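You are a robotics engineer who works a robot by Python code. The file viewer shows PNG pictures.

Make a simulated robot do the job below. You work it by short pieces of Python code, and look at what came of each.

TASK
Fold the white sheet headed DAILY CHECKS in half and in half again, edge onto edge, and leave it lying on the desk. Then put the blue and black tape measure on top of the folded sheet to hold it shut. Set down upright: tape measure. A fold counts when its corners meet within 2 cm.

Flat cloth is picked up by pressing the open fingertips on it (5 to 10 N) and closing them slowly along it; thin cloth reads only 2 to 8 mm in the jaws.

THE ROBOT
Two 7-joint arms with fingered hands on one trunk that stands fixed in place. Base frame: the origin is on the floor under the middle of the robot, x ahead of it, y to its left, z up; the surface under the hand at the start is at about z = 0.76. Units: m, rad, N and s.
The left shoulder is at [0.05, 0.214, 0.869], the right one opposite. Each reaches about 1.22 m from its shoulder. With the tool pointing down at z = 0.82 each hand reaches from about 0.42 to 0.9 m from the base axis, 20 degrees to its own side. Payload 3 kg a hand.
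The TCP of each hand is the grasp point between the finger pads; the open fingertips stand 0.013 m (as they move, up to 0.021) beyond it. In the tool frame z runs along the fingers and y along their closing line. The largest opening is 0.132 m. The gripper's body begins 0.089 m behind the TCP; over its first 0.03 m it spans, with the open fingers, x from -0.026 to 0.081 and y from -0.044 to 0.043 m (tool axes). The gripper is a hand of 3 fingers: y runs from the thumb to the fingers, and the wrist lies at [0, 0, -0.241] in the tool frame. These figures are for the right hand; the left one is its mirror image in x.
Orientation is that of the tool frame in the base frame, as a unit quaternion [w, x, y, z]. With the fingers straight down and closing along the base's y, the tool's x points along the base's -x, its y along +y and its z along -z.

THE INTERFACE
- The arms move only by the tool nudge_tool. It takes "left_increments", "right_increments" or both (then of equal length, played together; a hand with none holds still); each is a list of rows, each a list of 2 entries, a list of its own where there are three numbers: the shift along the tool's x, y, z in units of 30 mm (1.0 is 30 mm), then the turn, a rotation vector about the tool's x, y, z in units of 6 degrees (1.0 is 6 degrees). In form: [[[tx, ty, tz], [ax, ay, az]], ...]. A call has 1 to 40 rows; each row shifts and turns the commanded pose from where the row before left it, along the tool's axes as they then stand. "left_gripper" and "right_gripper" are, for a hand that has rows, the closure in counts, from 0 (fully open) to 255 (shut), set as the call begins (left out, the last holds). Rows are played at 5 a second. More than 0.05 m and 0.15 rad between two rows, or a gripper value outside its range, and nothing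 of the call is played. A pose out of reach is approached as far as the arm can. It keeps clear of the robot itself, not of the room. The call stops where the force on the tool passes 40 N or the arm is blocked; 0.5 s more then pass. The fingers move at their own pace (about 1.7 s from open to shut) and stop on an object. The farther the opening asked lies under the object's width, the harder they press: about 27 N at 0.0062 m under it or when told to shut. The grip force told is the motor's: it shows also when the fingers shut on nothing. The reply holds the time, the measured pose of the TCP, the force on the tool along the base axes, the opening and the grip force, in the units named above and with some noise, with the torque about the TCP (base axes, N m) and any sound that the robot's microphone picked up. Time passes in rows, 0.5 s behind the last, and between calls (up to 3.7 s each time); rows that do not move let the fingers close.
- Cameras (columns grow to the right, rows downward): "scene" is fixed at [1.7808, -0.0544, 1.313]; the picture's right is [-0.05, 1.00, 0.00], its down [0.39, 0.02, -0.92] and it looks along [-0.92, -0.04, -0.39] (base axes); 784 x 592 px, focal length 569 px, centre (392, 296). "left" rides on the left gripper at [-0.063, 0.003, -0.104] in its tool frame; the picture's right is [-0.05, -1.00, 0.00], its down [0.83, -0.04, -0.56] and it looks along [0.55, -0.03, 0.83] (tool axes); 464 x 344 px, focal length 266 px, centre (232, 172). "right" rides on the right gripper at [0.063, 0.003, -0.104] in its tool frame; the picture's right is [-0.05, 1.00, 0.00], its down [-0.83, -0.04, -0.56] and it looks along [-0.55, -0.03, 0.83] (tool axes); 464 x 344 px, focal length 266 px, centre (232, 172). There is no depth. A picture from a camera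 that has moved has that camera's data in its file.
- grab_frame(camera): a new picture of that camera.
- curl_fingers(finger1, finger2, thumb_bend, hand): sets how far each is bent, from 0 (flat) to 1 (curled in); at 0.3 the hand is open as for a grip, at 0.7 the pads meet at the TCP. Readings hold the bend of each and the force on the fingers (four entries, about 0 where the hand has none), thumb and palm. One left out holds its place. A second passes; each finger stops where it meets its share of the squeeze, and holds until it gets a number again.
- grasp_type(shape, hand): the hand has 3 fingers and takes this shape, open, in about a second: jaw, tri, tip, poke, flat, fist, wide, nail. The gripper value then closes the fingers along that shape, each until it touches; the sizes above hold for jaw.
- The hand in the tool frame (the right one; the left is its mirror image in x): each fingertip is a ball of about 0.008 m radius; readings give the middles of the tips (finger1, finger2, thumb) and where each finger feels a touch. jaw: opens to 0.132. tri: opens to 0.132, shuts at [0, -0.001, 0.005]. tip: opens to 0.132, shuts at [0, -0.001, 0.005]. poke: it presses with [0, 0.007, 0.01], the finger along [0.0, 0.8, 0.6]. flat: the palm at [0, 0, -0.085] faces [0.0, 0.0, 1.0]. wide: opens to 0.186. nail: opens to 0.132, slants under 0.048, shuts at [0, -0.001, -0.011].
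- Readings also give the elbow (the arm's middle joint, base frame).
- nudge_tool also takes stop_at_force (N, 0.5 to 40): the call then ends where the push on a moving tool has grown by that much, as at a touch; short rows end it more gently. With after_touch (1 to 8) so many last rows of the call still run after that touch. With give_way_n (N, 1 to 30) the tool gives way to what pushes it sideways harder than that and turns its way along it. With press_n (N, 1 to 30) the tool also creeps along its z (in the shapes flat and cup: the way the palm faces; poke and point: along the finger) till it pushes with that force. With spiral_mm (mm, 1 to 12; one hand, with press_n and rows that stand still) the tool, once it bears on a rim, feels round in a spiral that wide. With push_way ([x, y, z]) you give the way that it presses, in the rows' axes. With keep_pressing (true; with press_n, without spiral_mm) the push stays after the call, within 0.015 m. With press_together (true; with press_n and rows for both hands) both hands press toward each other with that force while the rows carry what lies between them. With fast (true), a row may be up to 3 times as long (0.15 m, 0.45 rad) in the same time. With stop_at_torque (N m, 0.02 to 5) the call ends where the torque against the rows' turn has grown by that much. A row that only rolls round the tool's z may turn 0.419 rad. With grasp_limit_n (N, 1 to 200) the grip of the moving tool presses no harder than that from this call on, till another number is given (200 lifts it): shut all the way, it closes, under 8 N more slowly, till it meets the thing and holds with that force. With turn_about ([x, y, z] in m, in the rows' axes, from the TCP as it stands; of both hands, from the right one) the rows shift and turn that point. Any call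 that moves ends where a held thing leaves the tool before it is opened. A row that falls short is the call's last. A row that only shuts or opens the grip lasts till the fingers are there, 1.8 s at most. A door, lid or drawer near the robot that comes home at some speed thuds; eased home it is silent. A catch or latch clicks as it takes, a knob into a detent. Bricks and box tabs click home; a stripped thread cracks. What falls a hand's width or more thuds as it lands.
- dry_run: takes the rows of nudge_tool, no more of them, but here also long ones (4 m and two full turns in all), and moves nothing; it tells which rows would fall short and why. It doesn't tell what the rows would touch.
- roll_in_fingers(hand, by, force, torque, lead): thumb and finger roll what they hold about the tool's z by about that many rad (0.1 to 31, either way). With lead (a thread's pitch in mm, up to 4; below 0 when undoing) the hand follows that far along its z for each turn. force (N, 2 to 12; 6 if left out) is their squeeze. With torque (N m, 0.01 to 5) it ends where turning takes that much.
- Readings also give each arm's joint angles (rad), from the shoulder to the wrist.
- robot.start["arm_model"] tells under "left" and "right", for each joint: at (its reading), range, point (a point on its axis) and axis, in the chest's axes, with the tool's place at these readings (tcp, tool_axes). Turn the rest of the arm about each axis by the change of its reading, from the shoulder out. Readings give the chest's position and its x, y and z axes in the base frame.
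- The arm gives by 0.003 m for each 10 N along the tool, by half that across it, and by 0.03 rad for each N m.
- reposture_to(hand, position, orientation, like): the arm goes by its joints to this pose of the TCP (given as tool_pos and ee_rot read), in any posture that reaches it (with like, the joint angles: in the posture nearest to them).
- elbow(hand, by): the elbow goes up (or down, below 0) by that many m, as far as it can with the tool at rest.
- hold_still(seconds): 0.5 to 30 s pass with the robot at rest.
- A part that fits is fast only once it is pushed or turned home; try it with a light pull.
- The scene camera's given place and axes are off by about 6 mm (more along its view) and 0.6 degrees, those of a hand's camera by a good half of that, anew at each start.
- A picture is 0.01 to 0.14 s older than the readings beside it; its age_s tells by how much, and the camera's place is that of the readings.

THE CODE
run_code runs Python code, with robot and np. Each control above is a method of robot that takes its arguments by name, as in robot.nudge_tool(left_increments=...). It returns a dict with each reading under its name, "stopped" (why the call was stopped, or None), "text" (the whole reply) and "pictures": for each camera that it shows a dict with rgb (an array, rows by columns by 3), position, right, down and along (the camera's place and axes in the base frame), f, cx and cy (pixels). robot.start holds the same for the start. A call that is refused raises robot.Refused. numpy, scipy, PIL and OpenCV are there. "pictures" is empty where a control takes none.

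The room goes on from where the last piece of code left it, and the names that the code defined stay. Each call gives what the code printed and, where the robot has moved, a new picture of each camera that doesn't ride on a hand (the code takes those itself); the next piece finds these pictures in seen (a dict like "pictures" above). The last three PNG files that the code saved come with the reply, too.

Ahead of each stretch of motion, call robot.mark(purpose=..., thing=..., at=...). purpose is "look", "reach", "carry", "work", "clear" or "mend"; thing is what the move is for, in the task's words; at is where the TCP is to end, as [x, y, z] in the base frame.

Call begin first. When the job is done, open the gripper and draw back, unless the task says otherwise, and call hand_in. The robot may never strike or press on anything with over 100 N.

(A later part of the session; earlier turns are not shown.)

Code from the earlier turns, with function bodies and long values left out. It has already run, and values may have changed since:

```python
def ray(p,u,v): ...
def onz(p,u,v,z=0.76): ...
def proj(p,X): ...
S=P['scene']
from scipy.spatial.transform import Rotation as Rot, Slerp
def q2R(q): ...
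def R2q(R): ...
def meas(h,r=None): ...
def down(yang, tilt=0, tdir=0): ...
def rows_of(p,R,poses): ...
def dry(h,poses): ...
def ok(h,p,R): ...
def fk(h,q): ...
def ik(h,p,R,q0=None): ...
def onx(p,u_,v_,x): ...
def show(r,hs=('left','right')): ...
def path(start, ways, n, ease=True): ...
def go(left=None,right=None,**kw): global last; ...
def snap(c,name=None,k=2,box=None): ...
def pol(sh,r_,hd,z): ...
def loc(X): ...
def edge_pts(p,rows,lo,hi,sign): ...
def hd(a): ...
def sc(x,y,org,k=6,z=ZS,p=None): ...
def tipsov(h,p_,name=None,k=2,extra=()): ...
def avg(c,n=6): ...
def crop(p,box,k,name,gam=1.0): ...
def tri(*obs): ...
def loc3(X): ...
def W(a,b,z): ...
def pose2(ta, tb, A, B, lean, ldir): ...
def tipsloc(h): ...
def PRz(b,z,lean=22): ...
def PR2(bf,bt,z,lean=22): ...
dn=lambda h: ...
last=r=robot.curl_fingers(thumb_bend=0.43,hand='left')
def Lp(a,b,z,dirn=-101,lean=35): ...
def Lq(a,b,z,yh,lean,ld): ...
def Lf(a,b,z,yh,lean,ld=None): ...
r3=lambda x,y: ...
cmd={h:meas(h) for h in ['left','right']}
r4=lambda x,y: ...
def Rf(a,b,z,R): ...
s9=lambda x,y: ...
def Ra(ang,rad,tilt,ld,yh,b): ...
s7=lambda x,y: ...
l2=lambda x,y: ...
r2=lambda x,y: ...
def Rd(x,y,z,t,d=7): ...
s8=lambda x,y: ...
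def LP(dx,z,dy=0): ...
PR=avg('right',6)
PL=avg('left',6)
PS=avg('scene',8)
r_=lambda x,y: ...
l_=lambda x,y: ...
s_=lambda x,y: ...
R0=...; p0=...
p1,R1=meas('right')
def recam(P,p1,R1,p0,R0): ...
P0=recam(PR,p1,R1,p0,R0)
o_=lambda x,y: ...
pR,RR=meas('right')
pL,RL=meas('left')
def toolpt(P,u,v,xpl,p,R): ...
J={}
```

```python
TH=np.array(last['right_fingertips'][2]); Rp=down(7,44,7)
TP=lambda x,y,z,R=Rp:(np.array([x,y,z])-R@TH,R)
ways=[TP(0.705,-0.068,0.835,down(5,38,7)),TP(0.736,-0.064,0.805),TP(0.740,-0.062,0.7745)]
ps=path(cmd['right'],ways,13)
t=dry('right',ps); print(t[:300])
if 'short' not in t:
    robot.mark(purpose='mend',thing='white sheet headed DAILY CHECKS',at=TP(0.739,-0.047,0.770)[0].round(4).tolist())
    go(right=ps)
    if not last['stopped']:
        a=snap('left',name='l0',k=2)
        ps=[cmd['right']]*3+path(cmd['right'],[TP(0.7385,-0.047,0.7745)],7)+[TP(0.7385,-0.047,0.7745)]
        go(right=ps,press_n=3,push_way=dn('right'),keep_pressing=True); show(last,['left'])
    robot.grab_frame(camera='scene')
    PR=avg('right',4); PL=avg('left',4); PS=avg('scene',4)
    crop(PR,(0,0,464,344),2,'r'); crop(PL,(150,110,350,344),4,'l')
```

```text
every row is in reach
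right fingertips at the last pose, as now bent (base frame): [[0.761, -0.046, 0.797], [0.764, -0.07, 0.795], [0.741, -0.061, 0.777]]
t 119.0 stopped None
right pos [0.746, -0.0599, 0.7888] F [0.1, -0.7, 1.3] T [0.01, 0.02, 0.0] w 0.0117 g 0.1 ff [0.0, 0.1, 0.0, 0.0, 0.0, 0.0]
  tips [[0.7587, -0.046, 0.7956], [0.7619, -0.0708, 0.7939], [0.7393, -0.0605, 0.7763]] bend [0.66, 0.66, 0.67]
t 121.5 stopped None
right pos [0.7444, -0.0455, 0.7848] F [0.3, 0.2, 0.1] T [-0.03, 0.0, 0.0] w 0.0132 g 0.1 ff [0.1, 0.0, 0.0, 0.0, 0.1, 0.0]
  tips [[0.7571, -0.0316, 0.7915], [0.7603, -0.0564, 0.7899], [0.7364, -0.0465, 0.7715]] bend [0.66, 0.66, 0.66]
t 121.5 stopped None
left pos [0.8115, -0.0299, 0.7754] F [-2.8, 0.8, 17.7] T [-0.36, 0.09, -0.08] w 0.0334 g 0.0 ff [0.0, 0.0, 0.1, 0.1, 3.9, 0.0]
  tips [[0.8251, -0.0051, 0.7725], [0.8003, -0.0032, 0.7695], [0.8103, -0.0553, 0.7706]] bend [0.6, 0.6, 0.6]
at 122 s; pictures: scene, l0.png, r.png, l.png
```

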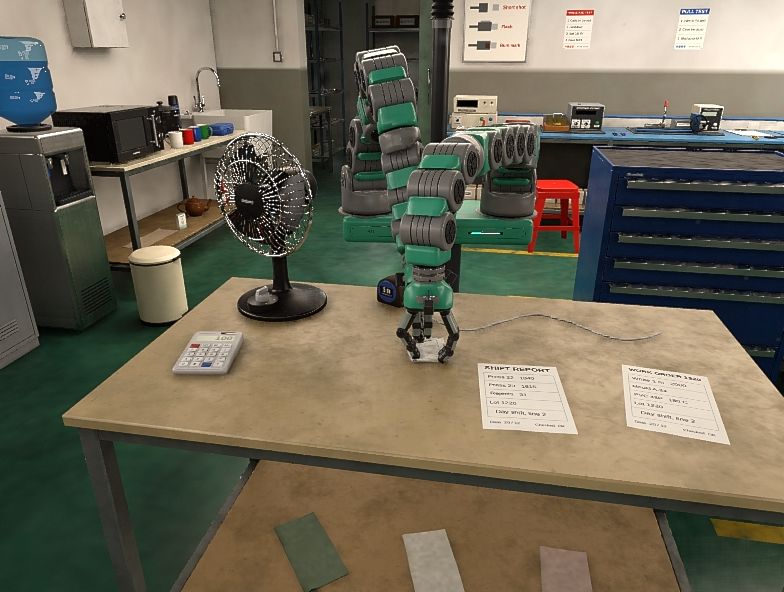

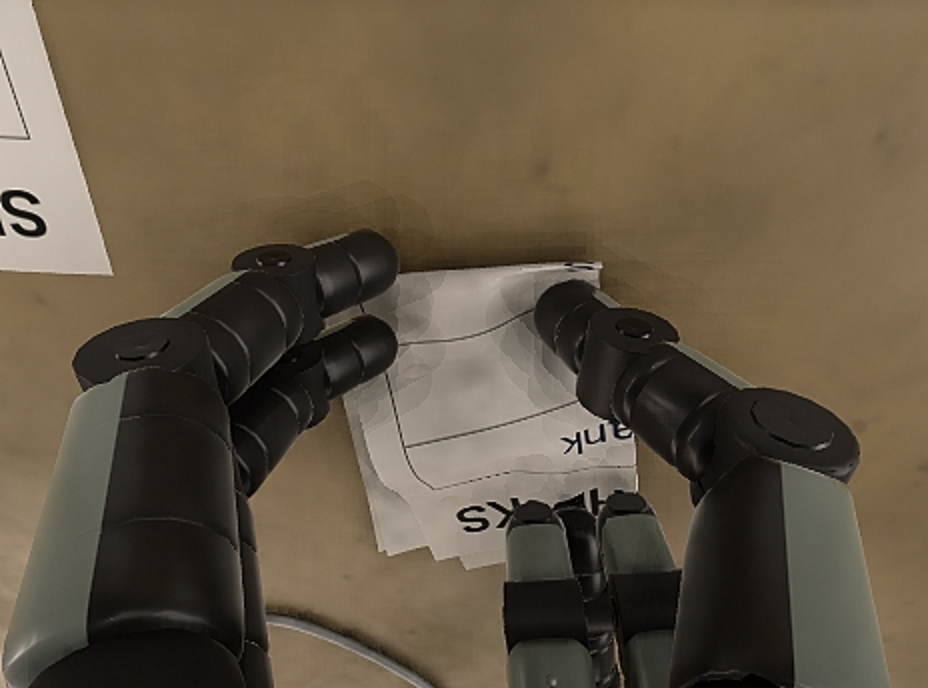

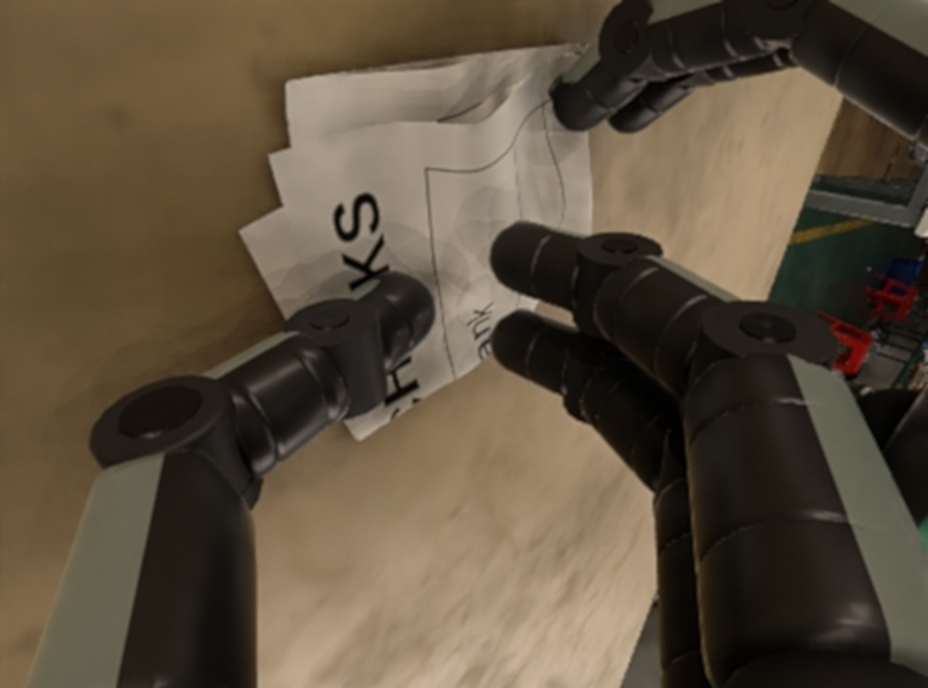

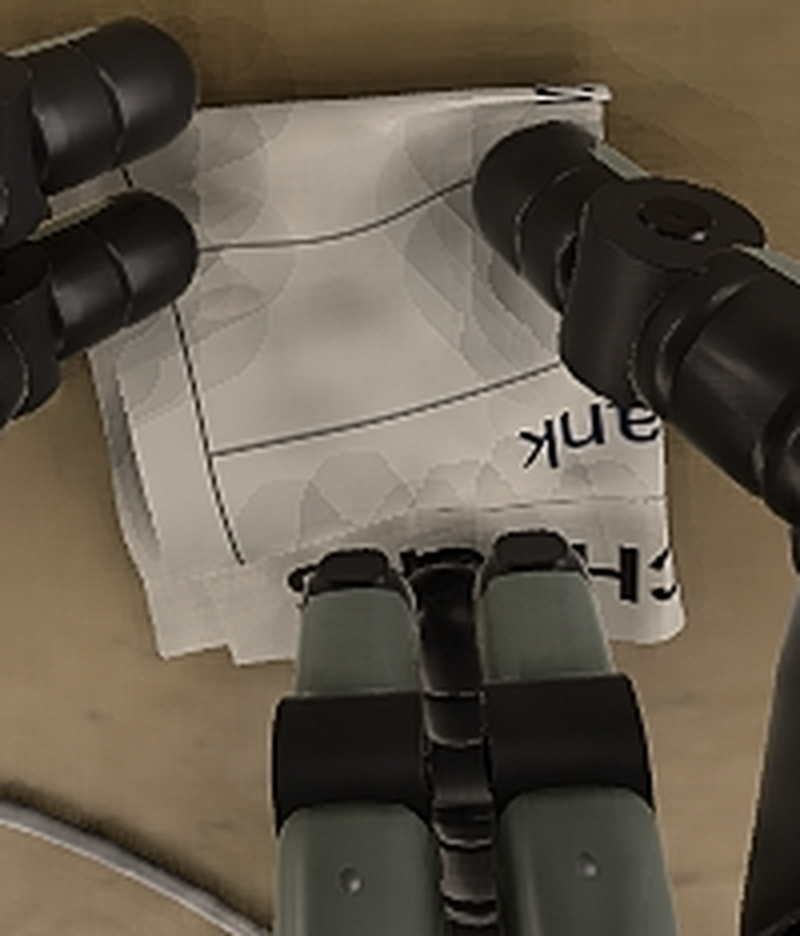

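```python
r2=lambda x,y:(PR,x/2,y/2); l_=lambda x,y:(PL,150+x/4,110+y/4)
print('foot',tri(r2(286,82),l_(162,658)))
print('outer',tri(r2(270,155),l_(236,666)))
for z in (0.762,0.766,0.77):
    print(z,'inner',onz(*r2(240,232),z).round(4),'crease',onz(*r2(358,440),z).round(4),onz(*l_(682,636),z).round(4))
print('crease',tri(r2(358,440),l_(680,638)))
r=robot.grab_frame(camera='right'); print(r.get('right_wrist_force'))
crop(PR,(110,10,320,230),5,'r',1.3); crop(PS,(395,315,465,370),14,'s')
```

```text
foot (array([0.7196, 0.002 , 0.7617]), [array([-0.4,  5.3]), array([-2.6, -0.3])])
outer (array([ 0.7158, -0.0104,  0.7596]), [array([-0.1,  4.3]), array([-2.2, -0.5])])
0.762 inner [ 0.707  -0.0215  0.762 ] crease [ 0.7288 -0.083   0.762 ] [ 0.7278 -0.0849  0.762 ]
0.766 inner [ 0.7055 -0.0202  0.766 ] crease [ 0.7264 -0.0793  0.766 ] [ 0.7322 -0.0832  0.766 ]
0.77 inner [ 0.704  -0.0189  0.77  ] crease [ 0.724  -0.0755  0.77  ] [ 0.7367 -0.0815  0.77  ]
crease (array([ 0.7286, -0.0836,  0.7625]), [array([0.3, 1.5]), array([-1.1, -0.8])])
None
at 122 s; pictures: r.png, s.png
```

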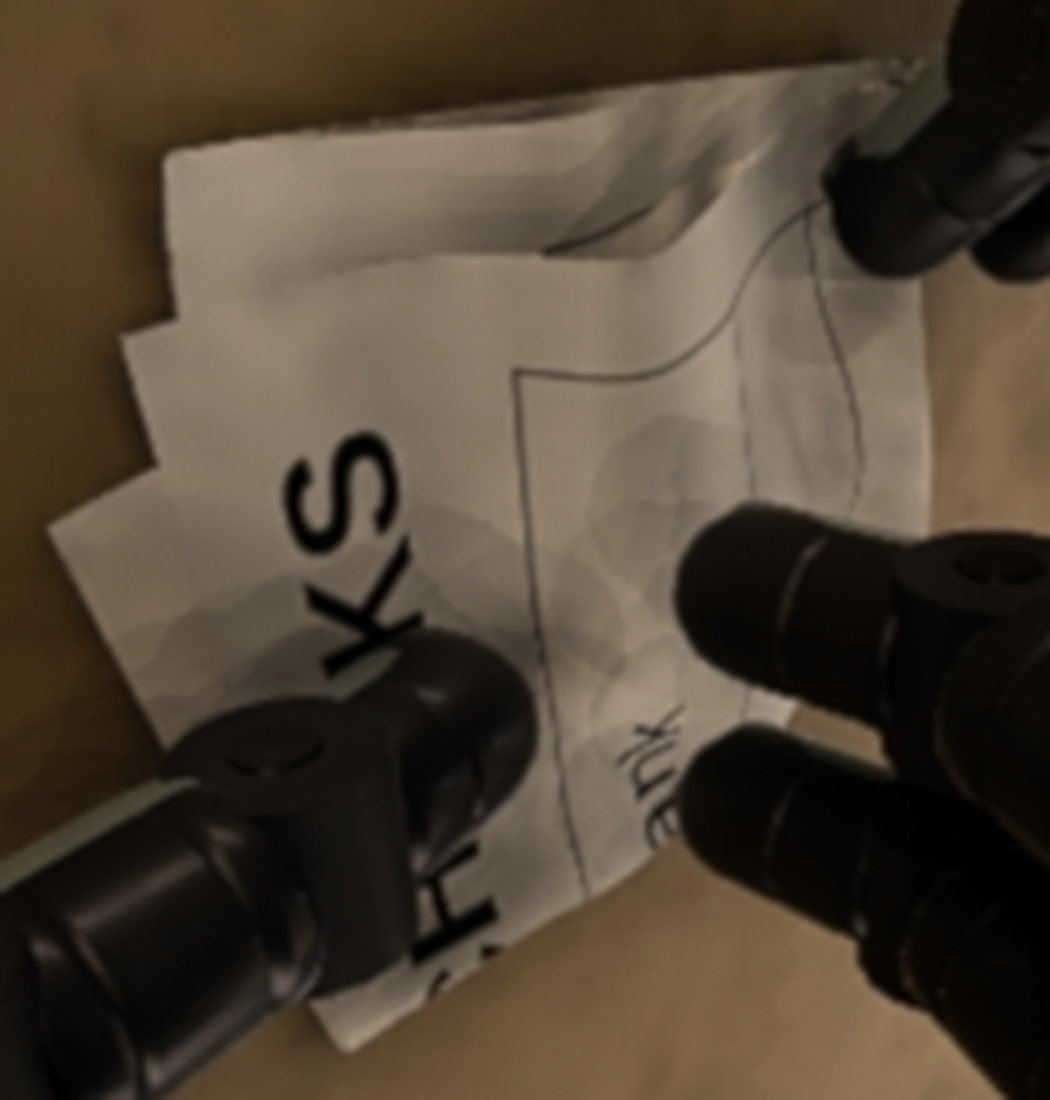

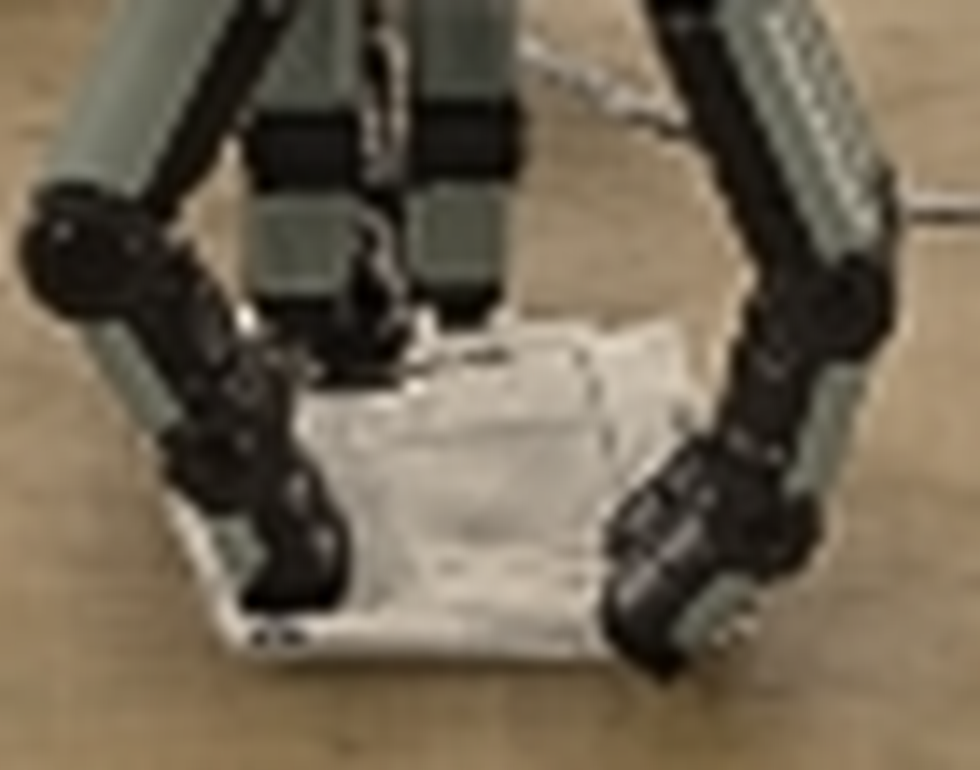

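```python
cmd['right']=meas('right')
piv=np.array([0.815,-0.058,0])
def swing(pose,deg,piv=piv):
    M=Rot.from_euler('z',deg,degrees=True).as_matrix(); return (piv+M@(pose[0]-piv),M@pose[1])
c=cmd['right']
ps=[c]*5+[swing(c,-11*k/8) for k in range(1,9)]+[swing(c,-11)]*2
t=dry('right',ps); print(t[:300])
if 'short' not in t:
    robot.mark(purpose='mend',thing='white sheet headed DAILY CHECKS',at=ps[-1][0].round(4).tolist())
    go(right=ps,press_n=7,push_way=dn('right'),keep_pressing=True); show(last,['left']); print(last['text'][:1500])
    robot.grab_frame(camera='scene')
    PR=avg('right',4); PL=avg('left',4); PS=avg('scene',4)
    crop(PR,(90,0,320,240),4,'r',1.2); crop(PL,(150,110,350,344),4,'l')
```

```text
every row is in reach
right fingertips at the last pose, as now bent (base frame): [[0.764, -0.021, 0.79], [0.762, -0.045, 0.789], [0.741, -0.032, 0.77]]
t 125.1 stopped None
right pos [0.7504, -0.033, 0.7826] F [1.2, -2.5, 6.7] T [-0.06, 0.03, 0.01] w 0.0117 g 0.1 ff [0.0, 0.0, 0.0, 0.1, 0.0, 0.0]
  tips [[0.7655, -0.0217, 0.7895], [0.764, -0.0467, 0.7878], [0.7425, -0.0325, 0.7693]] bend [0.66, 0.66, 0.67]
t 125.1 stopped None
left pos [0.81, -0.0289, 0.7765] F [-2.0, 1.0, 17.6] T [-0.45, 0.07, -0.14] w 0.0334 g 0.0 ff [0.0, 0.0, 0.1, 0.0, 4.2, 0.0]
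  tips [[0.8236, -0.0041, 0.7736], [0.7989, -0.0022, 0.7706], [0.8087, -0.0532, 0.7716]] bend [0.6, 0.6, 0.6]
t: 125.1
left_tool_pos: [0.81, -0.0289, 0.7765]
left_ee_rot: [0.046, 0.029, 0.998, 0.018]
left_wrist_force: [-2.0, 1.0, 17.6]
left_mean force: [-2.64, 0.89, 17.01]
left_still pressing with: 18
left_wrist_torque: [-0.45, 0.07, -0.14]
left_grip_width: 0.0334
left_grasp_force: 0.0
left_shape: jaw
left_bend: [0.6, 0.6, 0.6]
left_finger forces: [0.0, 0.0, 0.1, 0.0, 4.2, 0.0]
left_fingertips: [[-0.0118, 0.0254, 0.005], [0.0132, 0.0258, 0.0057], [0.0003, -0.0245, 0.0039]]
left_touch: [-, -, [0.0051, -0.028, 0.0143]]
left_joint angles: [-0.024, 0.461, -0.211, 0.052, 0.007, 0.487, 1.955]
left_elbow: [0.5631, 0.06, 1.1229]
right_tool_pos: [0.7504, -0.033, 0.7826]
right_ee_rot: [0.277, 0.677, 0.632, 0.256]
right_wrist_force: [1.2, -2.5, 6.7]
right_mean force: [0.04, -3.13, 7.72]
right_still pressing with: 7
right_wrist_torque: [-0.06, 0.03, 0.01]
right_grip_width: 0.0117
right_grasp_force: 0.1
right_shape: jaw
right_bend: [0.66, 0.66, 0.67]
right_finger forces: [0.0, 0.0, 0.0, 0.1, 0.0, 0.0]
right_fingertips: [[0.0123, 0.015, 0.005], [-0.0127, 0.014, 0.0064], [0.0, -0.015, 0.004]]
right_joint angles: [-0.379, 0.267, -0.019, 0.48, 0.84, -0.14, -0.424]
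right_elbow: [0.4421, -0.0464, 1.2094]
right joints allow a turn about the tool's z of: [4.189, -0.349]
chest position: [-0.0007, 0.0003, 0.9541]
chest axes: [[1.0, 0.0001, 0.0003], [-0.0001, 1.0, 0.0], [-0.0003, 0.0, 1.0]]
at 125 s; pictures: scene, r.png, l.png
```

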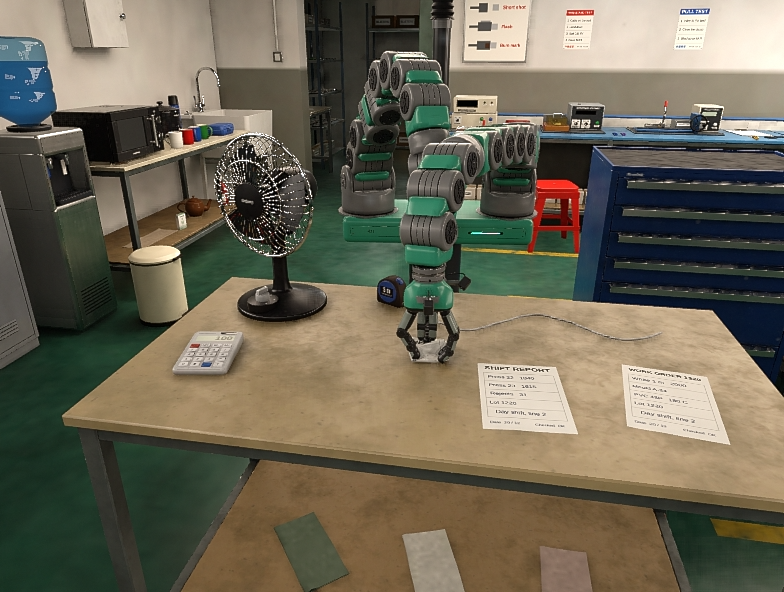

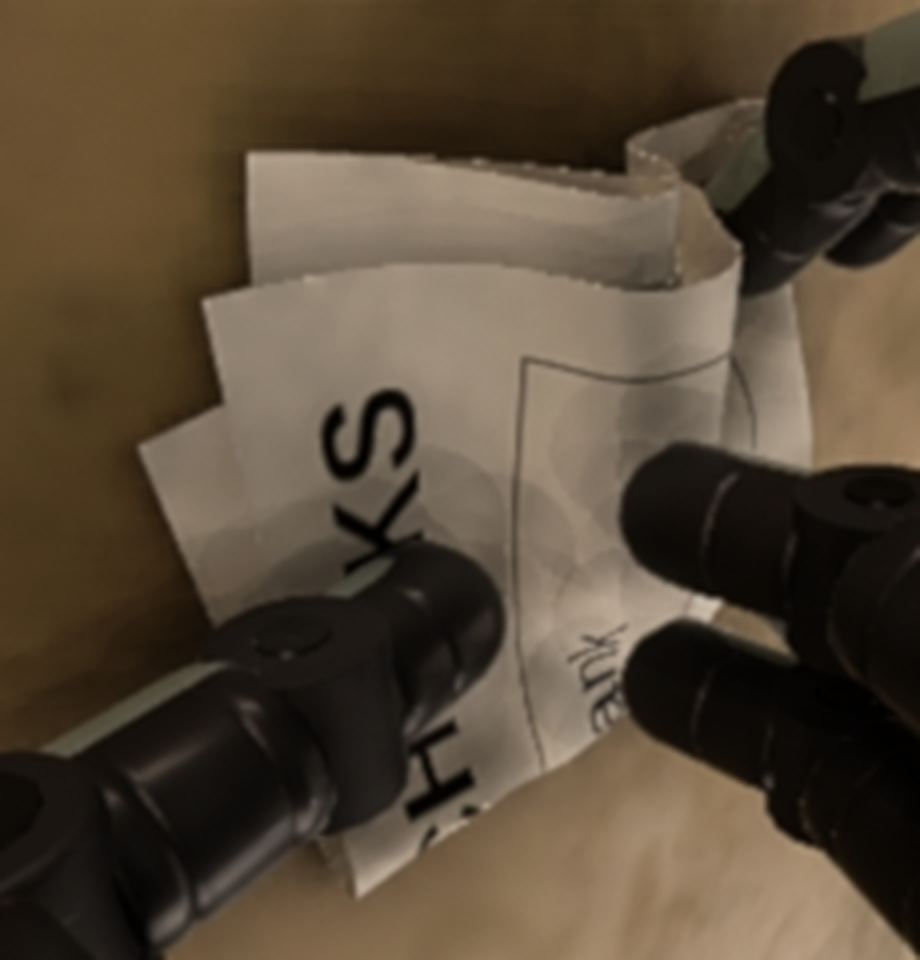

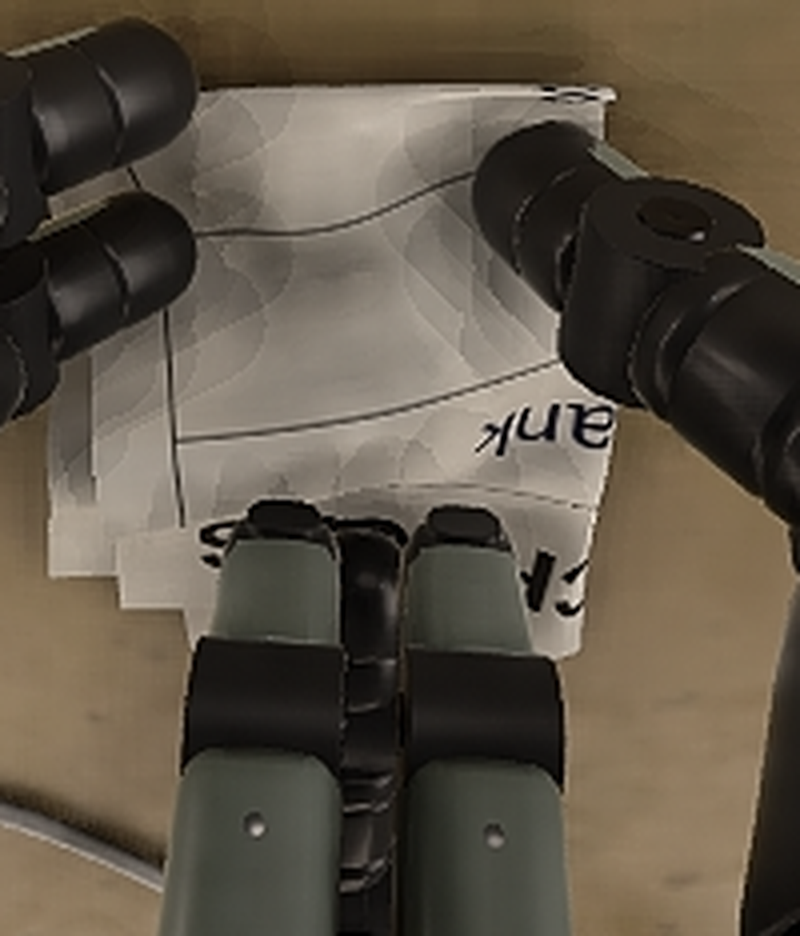

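```python
c=meas('right'); cmd['right']=c
ps=[swing(c,11.5*k/7) for k in range(1,8)]+[swing(c,11.5)]
robot.mark(purpose='mend',thing='white sheet headed DAILY CHECKS',at=ps[-1][0].round(4).tolist())
go(right=ps,press_n=6,push_way=dn('right'),keep_pressing=True); show(last,['left'])
robot.grab_frame(camera='scene')
PR=avg('right',4); PL=avg('left',4); PS=avg('scene',4)
crop(PR,(90,0,320,240),4,'r',1.2); crop(PL,(150,110,350,344),4,'l')
```

```text
t 127.3 stopped None
right pos [0.7456, -0.0437, 0.7832] F [0.5, 0.6, 6.0] T [0.0, 0.05, 0.0] w 0.0137 g 0.1 ff [0.0, 0.0, 0.0, 0.1, 0.0, 0.0]
  tips [[0.7582, -0.0296, 0.79], [0.7616, -0.0544, 0.7884], [0.7377, -0.0448, 0.7699]] bend [0.66, 0.66, 0.66]
t 127.3 stopped None
left pos [0.8099, -0.0291, 0.7765] F [-2.3, -0.2, 17.7] T [-0.43, 0.08, -0.02] w 0.0333 g 0.0 ff [0.0, 0.0, 0.0, 0.0, 4.4, 0.0]
  tips [[0.8235, -0.0043, 0.7736], [0.7987, -0.0024, 0.7705], [0.8086, -0.0534, 0.7717]] bend [0.6, 0.6, 0.6]
at 127 s; pictures: scene, r.png, l.png
```

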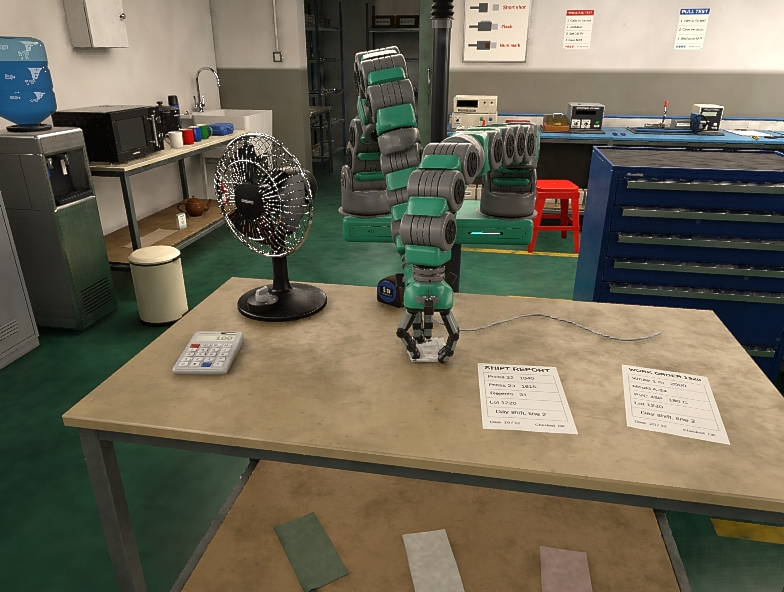

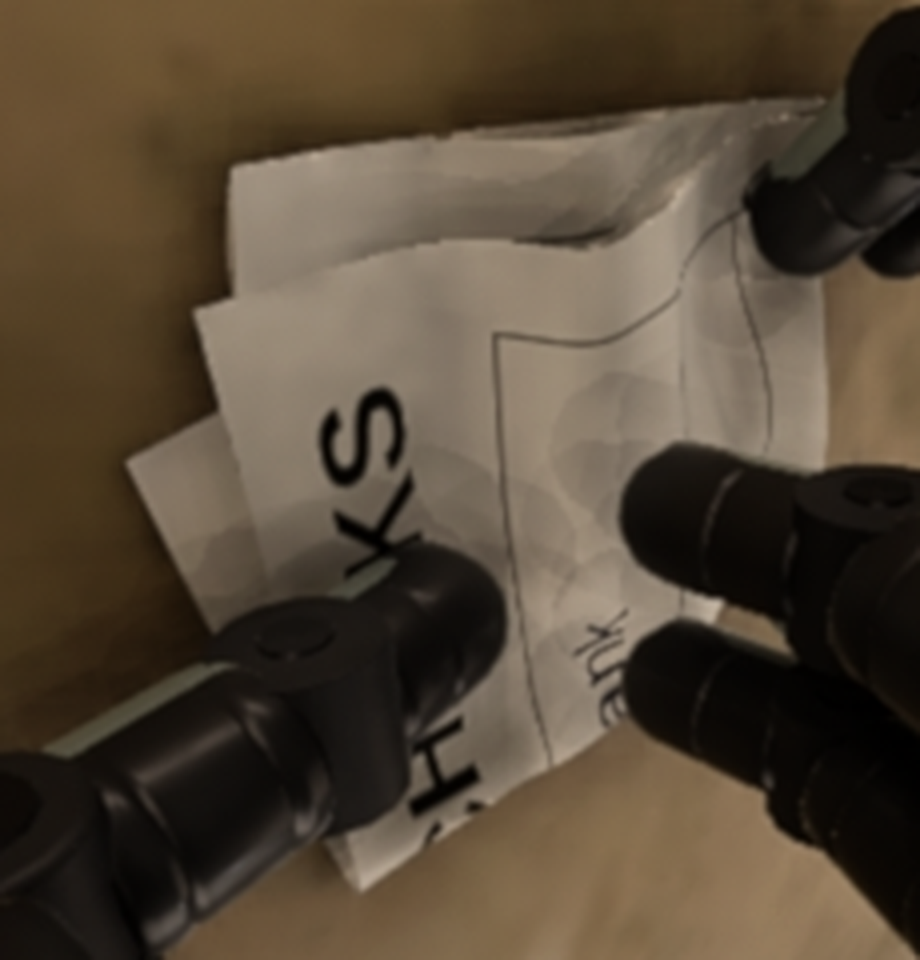

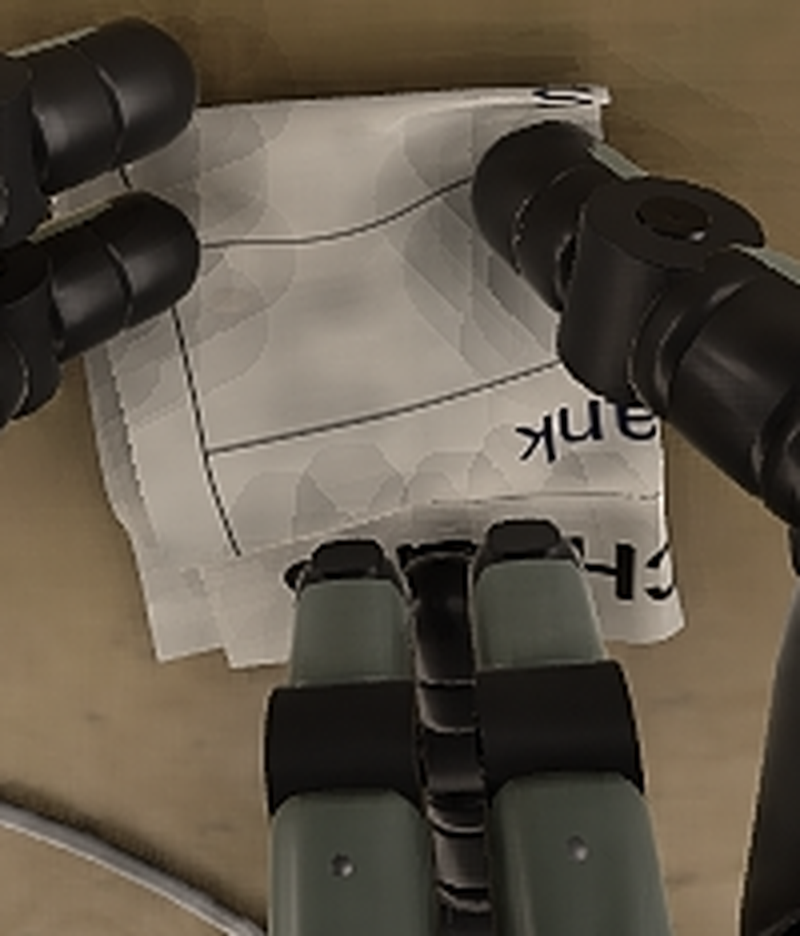

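```python
cmd['right']=meas('right')
Rp=down(7,46,7); TH=np.array([0,-0.020,0.004])
TP=lambda x,y,z,R=None:(np.array([x,y,z])-(Rp if R is None else R)@TH,(Rp if R is None else R))
ways=[TP(0.735,-0.046,0.783),TP(0.715,-0.058,0.797),TP(0.695,-0.072,0.792)]
ps=path(cmd['right'],ways,9)
t=dry('right',ps); print(t[:300])
if 'short' not in t:
    robot.mark(purpose='mend',thing='white sheet headed DAILY CHECKS',at=ps[-1][0].round(4).tolist())
    go(right=ps,right_gripper=210); show(last,['left'])
    robot.grab_frame(camera='scene')
    PR=avg('right',4); PL=avg('left',4); PS=avg('scene',4)
    crop(PR,(130,0,330,200),5,'r',1.0); crop(PL,(150,110,350,344),4,'l')
```

```text
every row is in reach
right fingertips at the last pose, as now bent (base frame): [[0.718, -0.059, 0.813], [0.721, -0.083, 0.811], [0.698, -0.073, 0.792]]
t 129.6 stopped None
right pos [0.7066, -0.0724, 0.807] F [-0.7, -0.4, 0.0] T [0.0, -0.01, 0.03] w 0.023 g 0.1 ff [0.0, 0.0, 0.0, 0.0, 0.0, 0.0]
  tips [[0.7225, -0.0585, 0.8184], [0.7256, -0.082, 0.8168], [0.6956, -0.0738, 0.7882]] bend [0.63, 0.63, 0.63]
t 129.6 stopped None
left pos [0.81, -0.029, 0.7765] F [-1.9, 1.0, 17.7] T [-0.48, 0.08, -0.08] w 0.0338 g 0.1 ff [0.1, 0.1, 0.0, 0.0, 4.9, 0.0]
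  tips [[0.8236, -0.0042, 0.7736], [0.8, -0.0017, 0.7715], [0.8087, -0.0533, 0.7717]] bend [0.6, 0.59, 0.6]
at 130 s; pictures: scene, r.png, l.png
```

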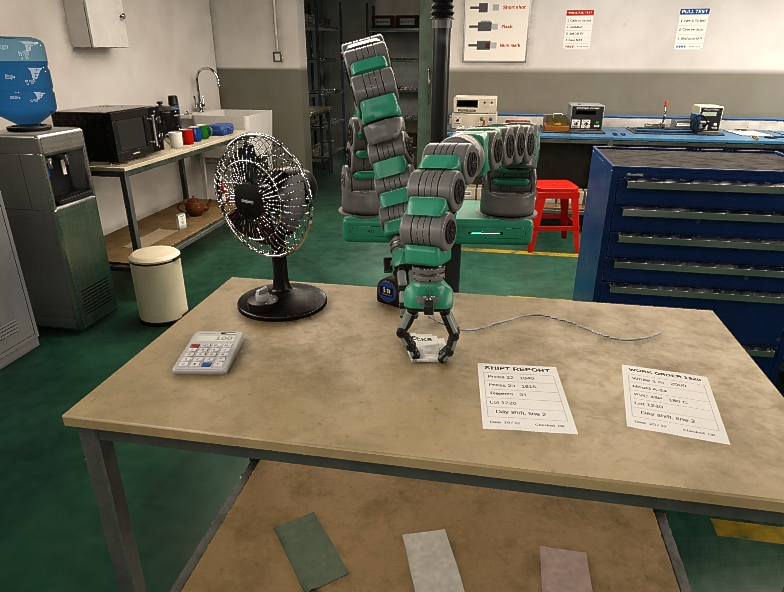

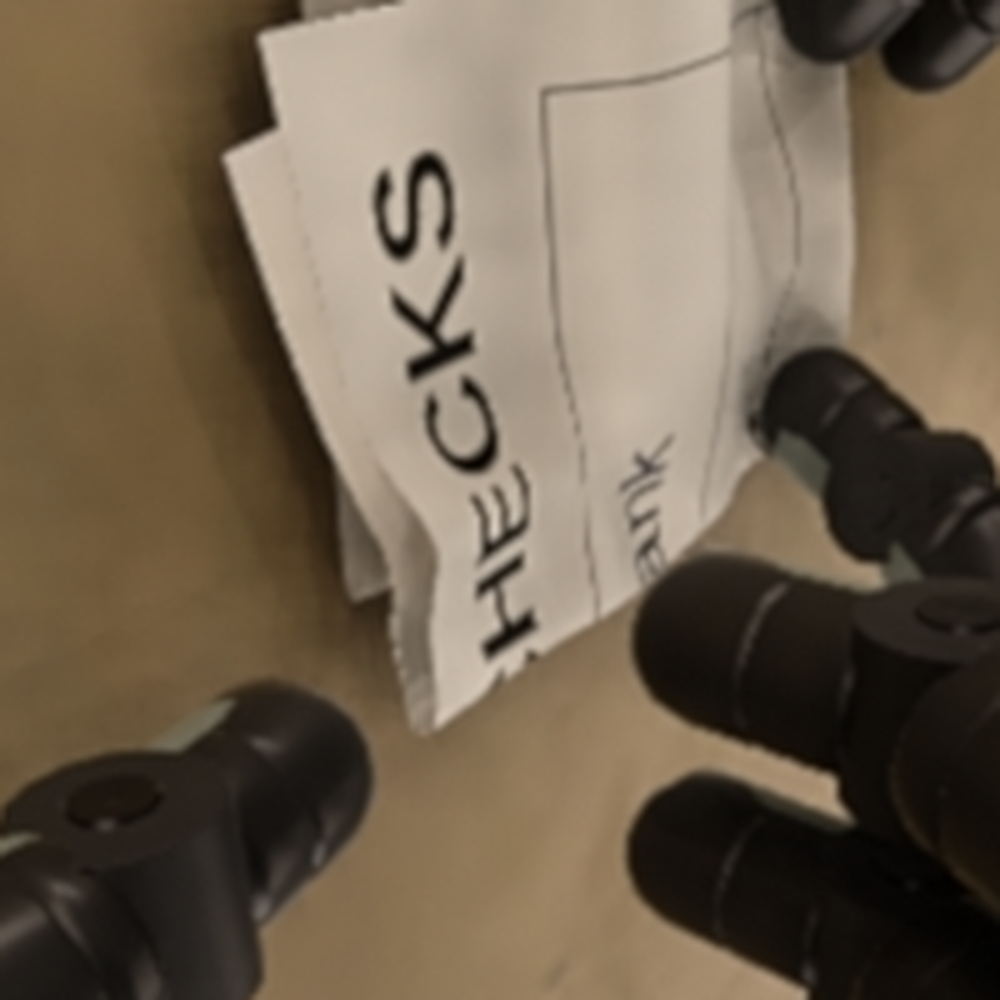

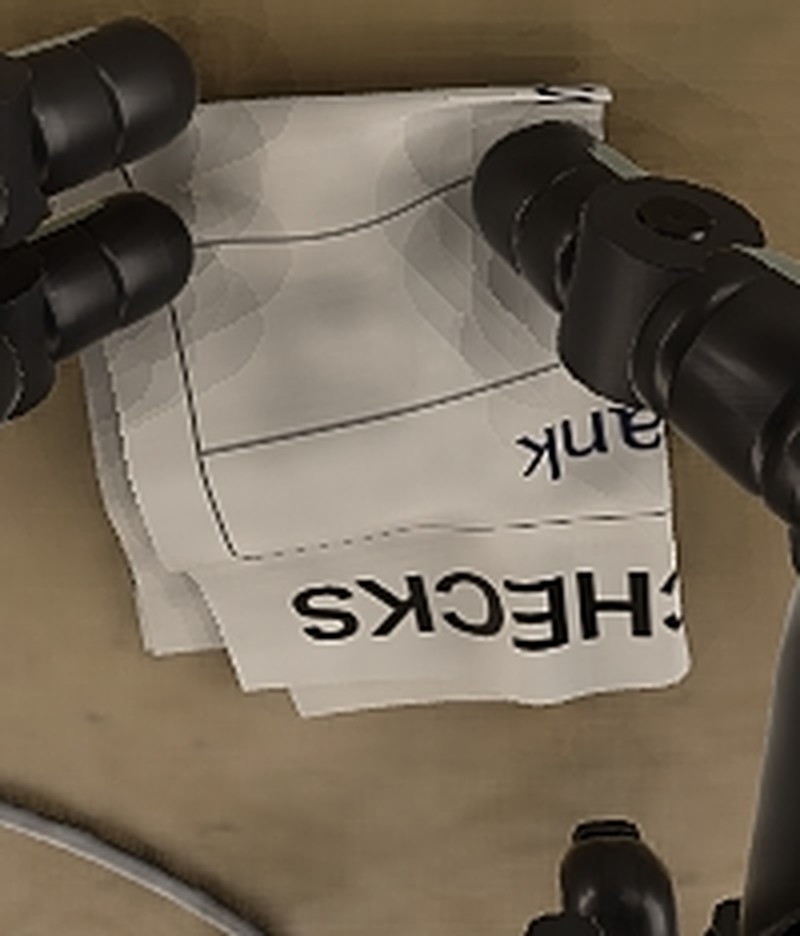

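```python
r5=lambda x,y:(PR,130+x/5,y/5); l_=lambda x,y:(PL,150+x/4,110+y/4)
print('outer',tri(r5(258,35),l_(243,692)))
print('inner',tri(r5(222,157),l_(303,717)))
print('crease',tri(r5(425,735),l_(688,678)))
print('table corner',tri(r5(541,92),l_(235,557)))
print('l1 crease',tri(r5(598,620),l_(672,513)))
print('l2 crease',tri(r5(703,522),l_(600,356)))
print('l2 table',tri(r5(730,50),l_(202,453)))
for z in (0.761,0.765,0.77):
    print(z,'foot crease',onz(*r5(350,602),z).round(4),'foot open',onz(*l_(148,656),z).round(4))
print('thumb check',proj(PL,np.array([0.6956,-0.0738,0.7882])),(150+612/4,110+885/4))
crop(PS,(395,315,465,370),14,'s')
```

```text
outer (array([ 0.7138, -0.0133,  0.7644]), [array([-0.1,  4.9]), array([-2.9,  0.1])])
inner (array([ 0.7087, -0.0234,  0.7649]), [array([0.2, 4.8]), array([-2.9, -0.1])])
crease (array([ 0.7288, -0.0842,  0.7715]), [array([0.4, 1.2]), array([-1.3, -0.5])])
table corner (array([ 0.7483, -0.0152,  0.7684]), [array([-0.2,  1.4]), array([-1.1,  0. ])])
l1 crease (array([ 0.7612, -0.077 ,  0.7709]), [array([0.3, 1.3]), array([-1.6, -0.5])])
l2 crease (array([ 0.7854, -0.0662,  0.769 ]), [array([-0.1, -1.2]), array([1.6, 0.4])])
l2 table (array([ 0.7729, -0.0113,  0.7748]), [array([-0.8,  3.9]), array([-3.7,  0.2])])
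0.761 foot crease [ 0.7259 -0.0686  0.761 ] foot open [0.718 0.001 0.761]
0.765 foot crease [ 0.7226 -0.067   0.765 ] foot open [ 0.7227 -0.0001  0.765 ]
0.77 foot crease [ 0.7185 -0.0649  0.77  ] foot open [ 0.7285 -0.0015  0.77  ]
thumb check [302.414 337.984] (303.0, 331.25)
at 130 s; pictures: s.png
```

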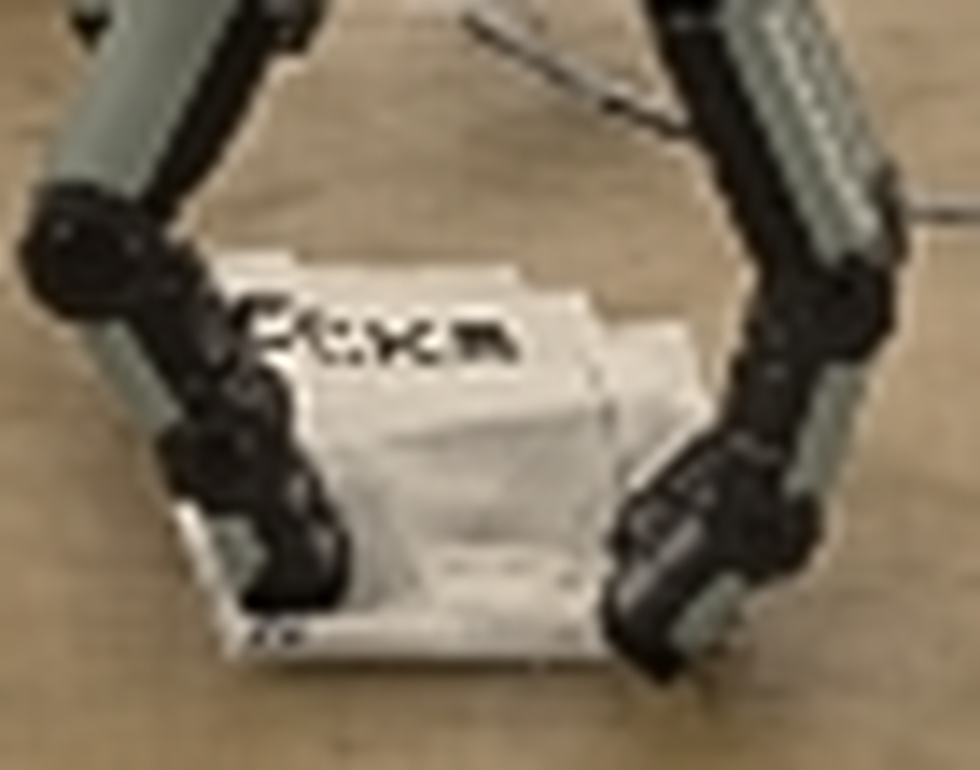

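```python
TIPS=np.array(last['right_fingertips']); print(TIPS); TH=TIPS[2].copy()
Ra=down(55,42,7)
ways=[TP(0.722,-0.094,0.787,down(35,44,7)),TP(0.746,-0.096,0.777,Ra),TP(0.748,-0.092,0.7728,Ra)]
ps=path(cmd['right'],ways,11)
ps+=path(ps[-1],[TP(0.7475,-0.074,0.7728,Ra)],7)+[TP(0.7475,-0.074,0.7728,Ra)]
print((ps[-1][0]+TIPS@Ra.T).round(4))
t=dry('right',ps); print(t[:400])
if 'short' not in t:
    robot.mark(purpose='mend',thing='white sheet headed DAILY CHECKS',at=ps[-1][0].round(4).tolist())
    go(right=ps); show(last,['left'])
    robot.grab_frame(camera='scene')
    PR=avg('right',4); PL=avg('left',4); PS=avg('scene',4)
    crop(PR,(0,0,464,344),2,'r',1.0); crop(PL,(150,110,350,344),4,'l')
```

```text
[[ 0.0119  0.0203  0.0046]
 [-0.0118  0.0194  0.0059]
 [-0.0001 -0.0212  0.0051]]
[[ 0.7563 -0.0338  0.7858]
 [ 0.7718 -0.0485  0.7962]
 [ 0.7475 -0.074   0.7728]]
every row is in reach
right fingertips at the last pose, as now bent (base frame): [[0.756, -0.034, 0.784], [0.771, -0.049, 0.795], [0.746, -0.074, 0.772]]
t 133.7 stopped None
right pos [0.7523, -0.0604, 0.7834] F [0.4, -1.8, 3.5] T [-0.1, 0.0, 0.02] w 0.0234 g 0.1 ff [0.0, 0.0, 0.0, 0.1, 3.6, 0.0]
  tips [[0.7561, -0.0367, 0.7831], [0.7714, -0.0514, 0.7936], [0.7472, -0.077, 0.7702]] bend [0.63, 0.63, 0.62]
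t 133.7 stopped None
left pos [0.81, -0.029, 0.7766] F [-2.0, 0.0, 17.6] T [-0.42, 0.08, -0.06] w 0.0328 g 0.1 ff [0.1, 0.1, 0.1, 0.0, 4.4, 0.0]
  tips [[0.8236, -0.0042, 0.7737], [0.8001, -0.0034, 0.7714], [0.8087, -0.0533, 0.7717]] bend [0.6, 0.6, 0.6]
at 134 s; pictures: scene, r.png, l.png
```

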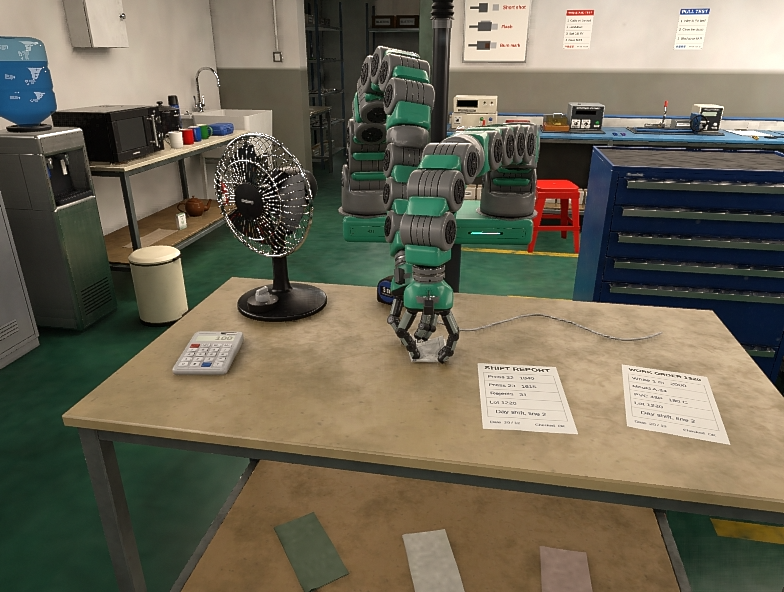

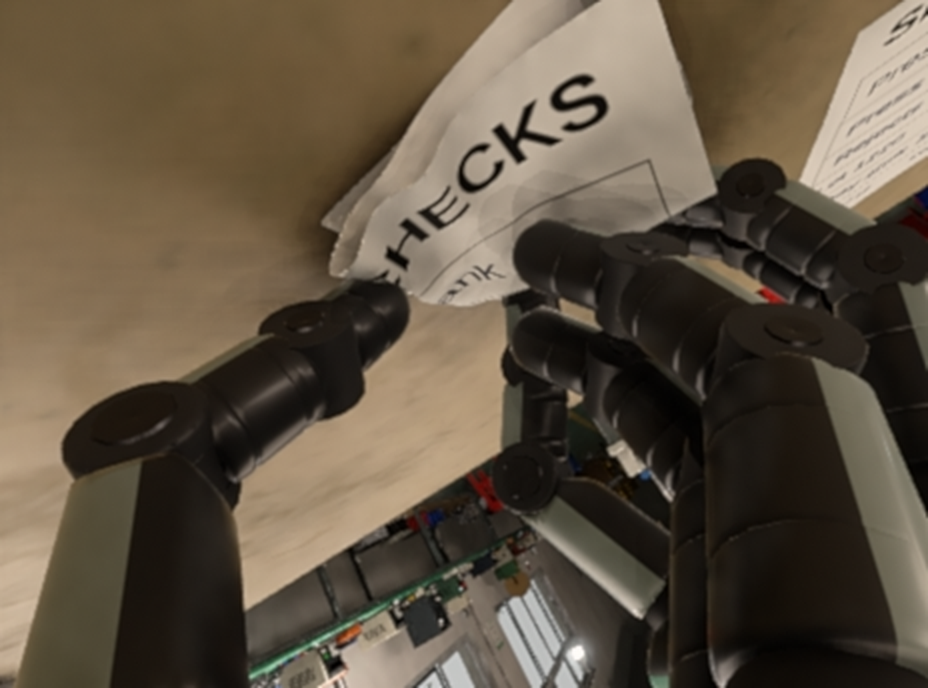

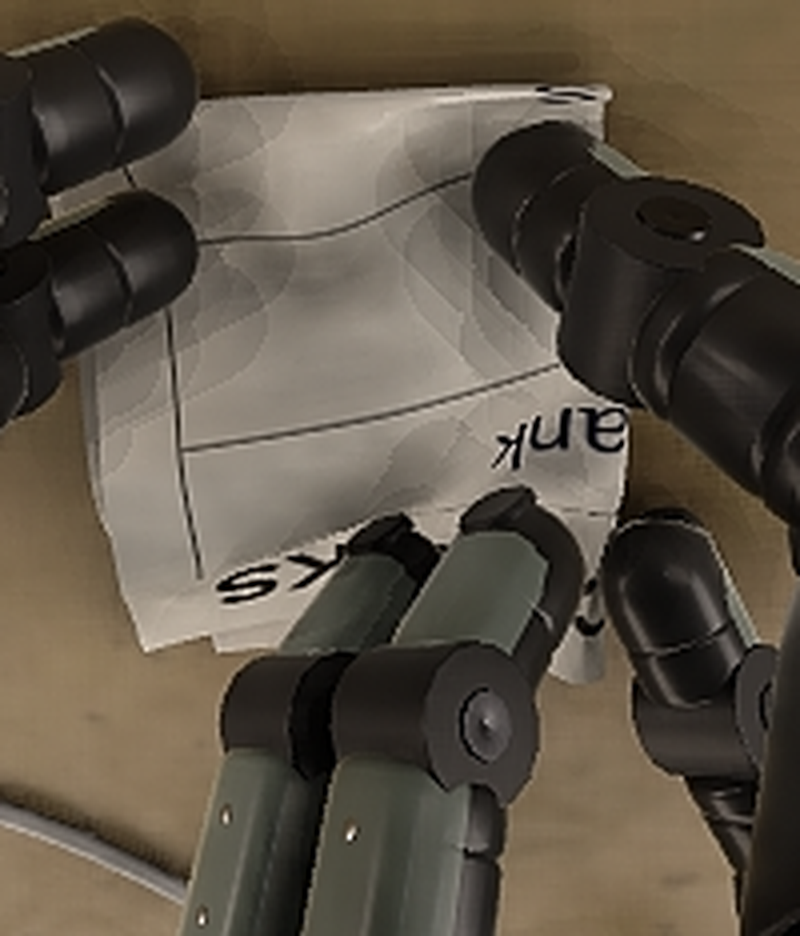

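```python
print(last.get('right_touch'), last['right_mean force'] if 'right_mean force' in last else None)
p,R=meas('right')
for tch in last['right_touch']:
    if not isinstance(tch,str) and tch is not None: print('touch',(p+R@np.array(tch)).round(4))
l_=lambda x,y:(PL,150+x/4,110+y/4); r2=lambda x,y:(PR,x/2,y/2)
for z in (0.762,0.766,0.77,0.774):
    print(z,'outer',onz(*l_(148,652),z).round(4),'inner',onz(*l_(215,650),z).round(4),'crease',onz(*l_(600,680),z).round(4),'footcrease',onz(*r2(322,224),z).round(4))
print('crease',tri(l_(598,680),r2(335,273)))
print('table corner',tri(l_(201,578),r2(650,160)))
crop(PS,(395,315,465,370),14,'s'); crop(PR,(140,0,380,170),4,'r'); crop(PL,(165,200,255,290),10,'l',1.5)
```

```text
[None, None, [0.0053, -0.0228, 0.0136]] None
touch [ 0.7489 -0.0744  0.7605]
0.762 outer [0.7201 0.0007 0.762 ] inner [ 0.7209 -0.0106  0.762 ] crease [ 0.716  -0.0749  0.762 ] footcrease [ 0.719  -0.0659  0.762 ]
0.766 outer [ 0.7247 -0.0004  0.766 ] inner [ 0.7256 -0.0114  0.766 ] crease [ 0.7208 -0.0736  0.766 ] footcrease [ 0.7145 -0.0637  0.766 ]
0.77 outer [ 0.7294 -0.0016  0.77  ] inner [ 0.7302 -0.0121  0.77  ] crease [ 0.7256 -0.0722  0.77  ] footcrease [ 0.71   -0.0615  0.77  ]
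0.774 outer [ 0.734  -0.0027  0.774 ] inner [ 0.7348 -0.0129  0.774 ] crease [ 0.7304 -0.0709  0.774 ] footcrease [ 0.7055 -0.0593  0.774 ]
crease (array([ 0.7245, -0.0716,  0.7687]), [array([-1. , -0.5]), array([-0.9,  1.5])])
table corner (array([ 0.7527, -0.0106,  0.7776]), [array([-3.1,  0.6]), array([-4.1,  2.1])])
at 134 s; pictures: s.png, r.png, l.png
```

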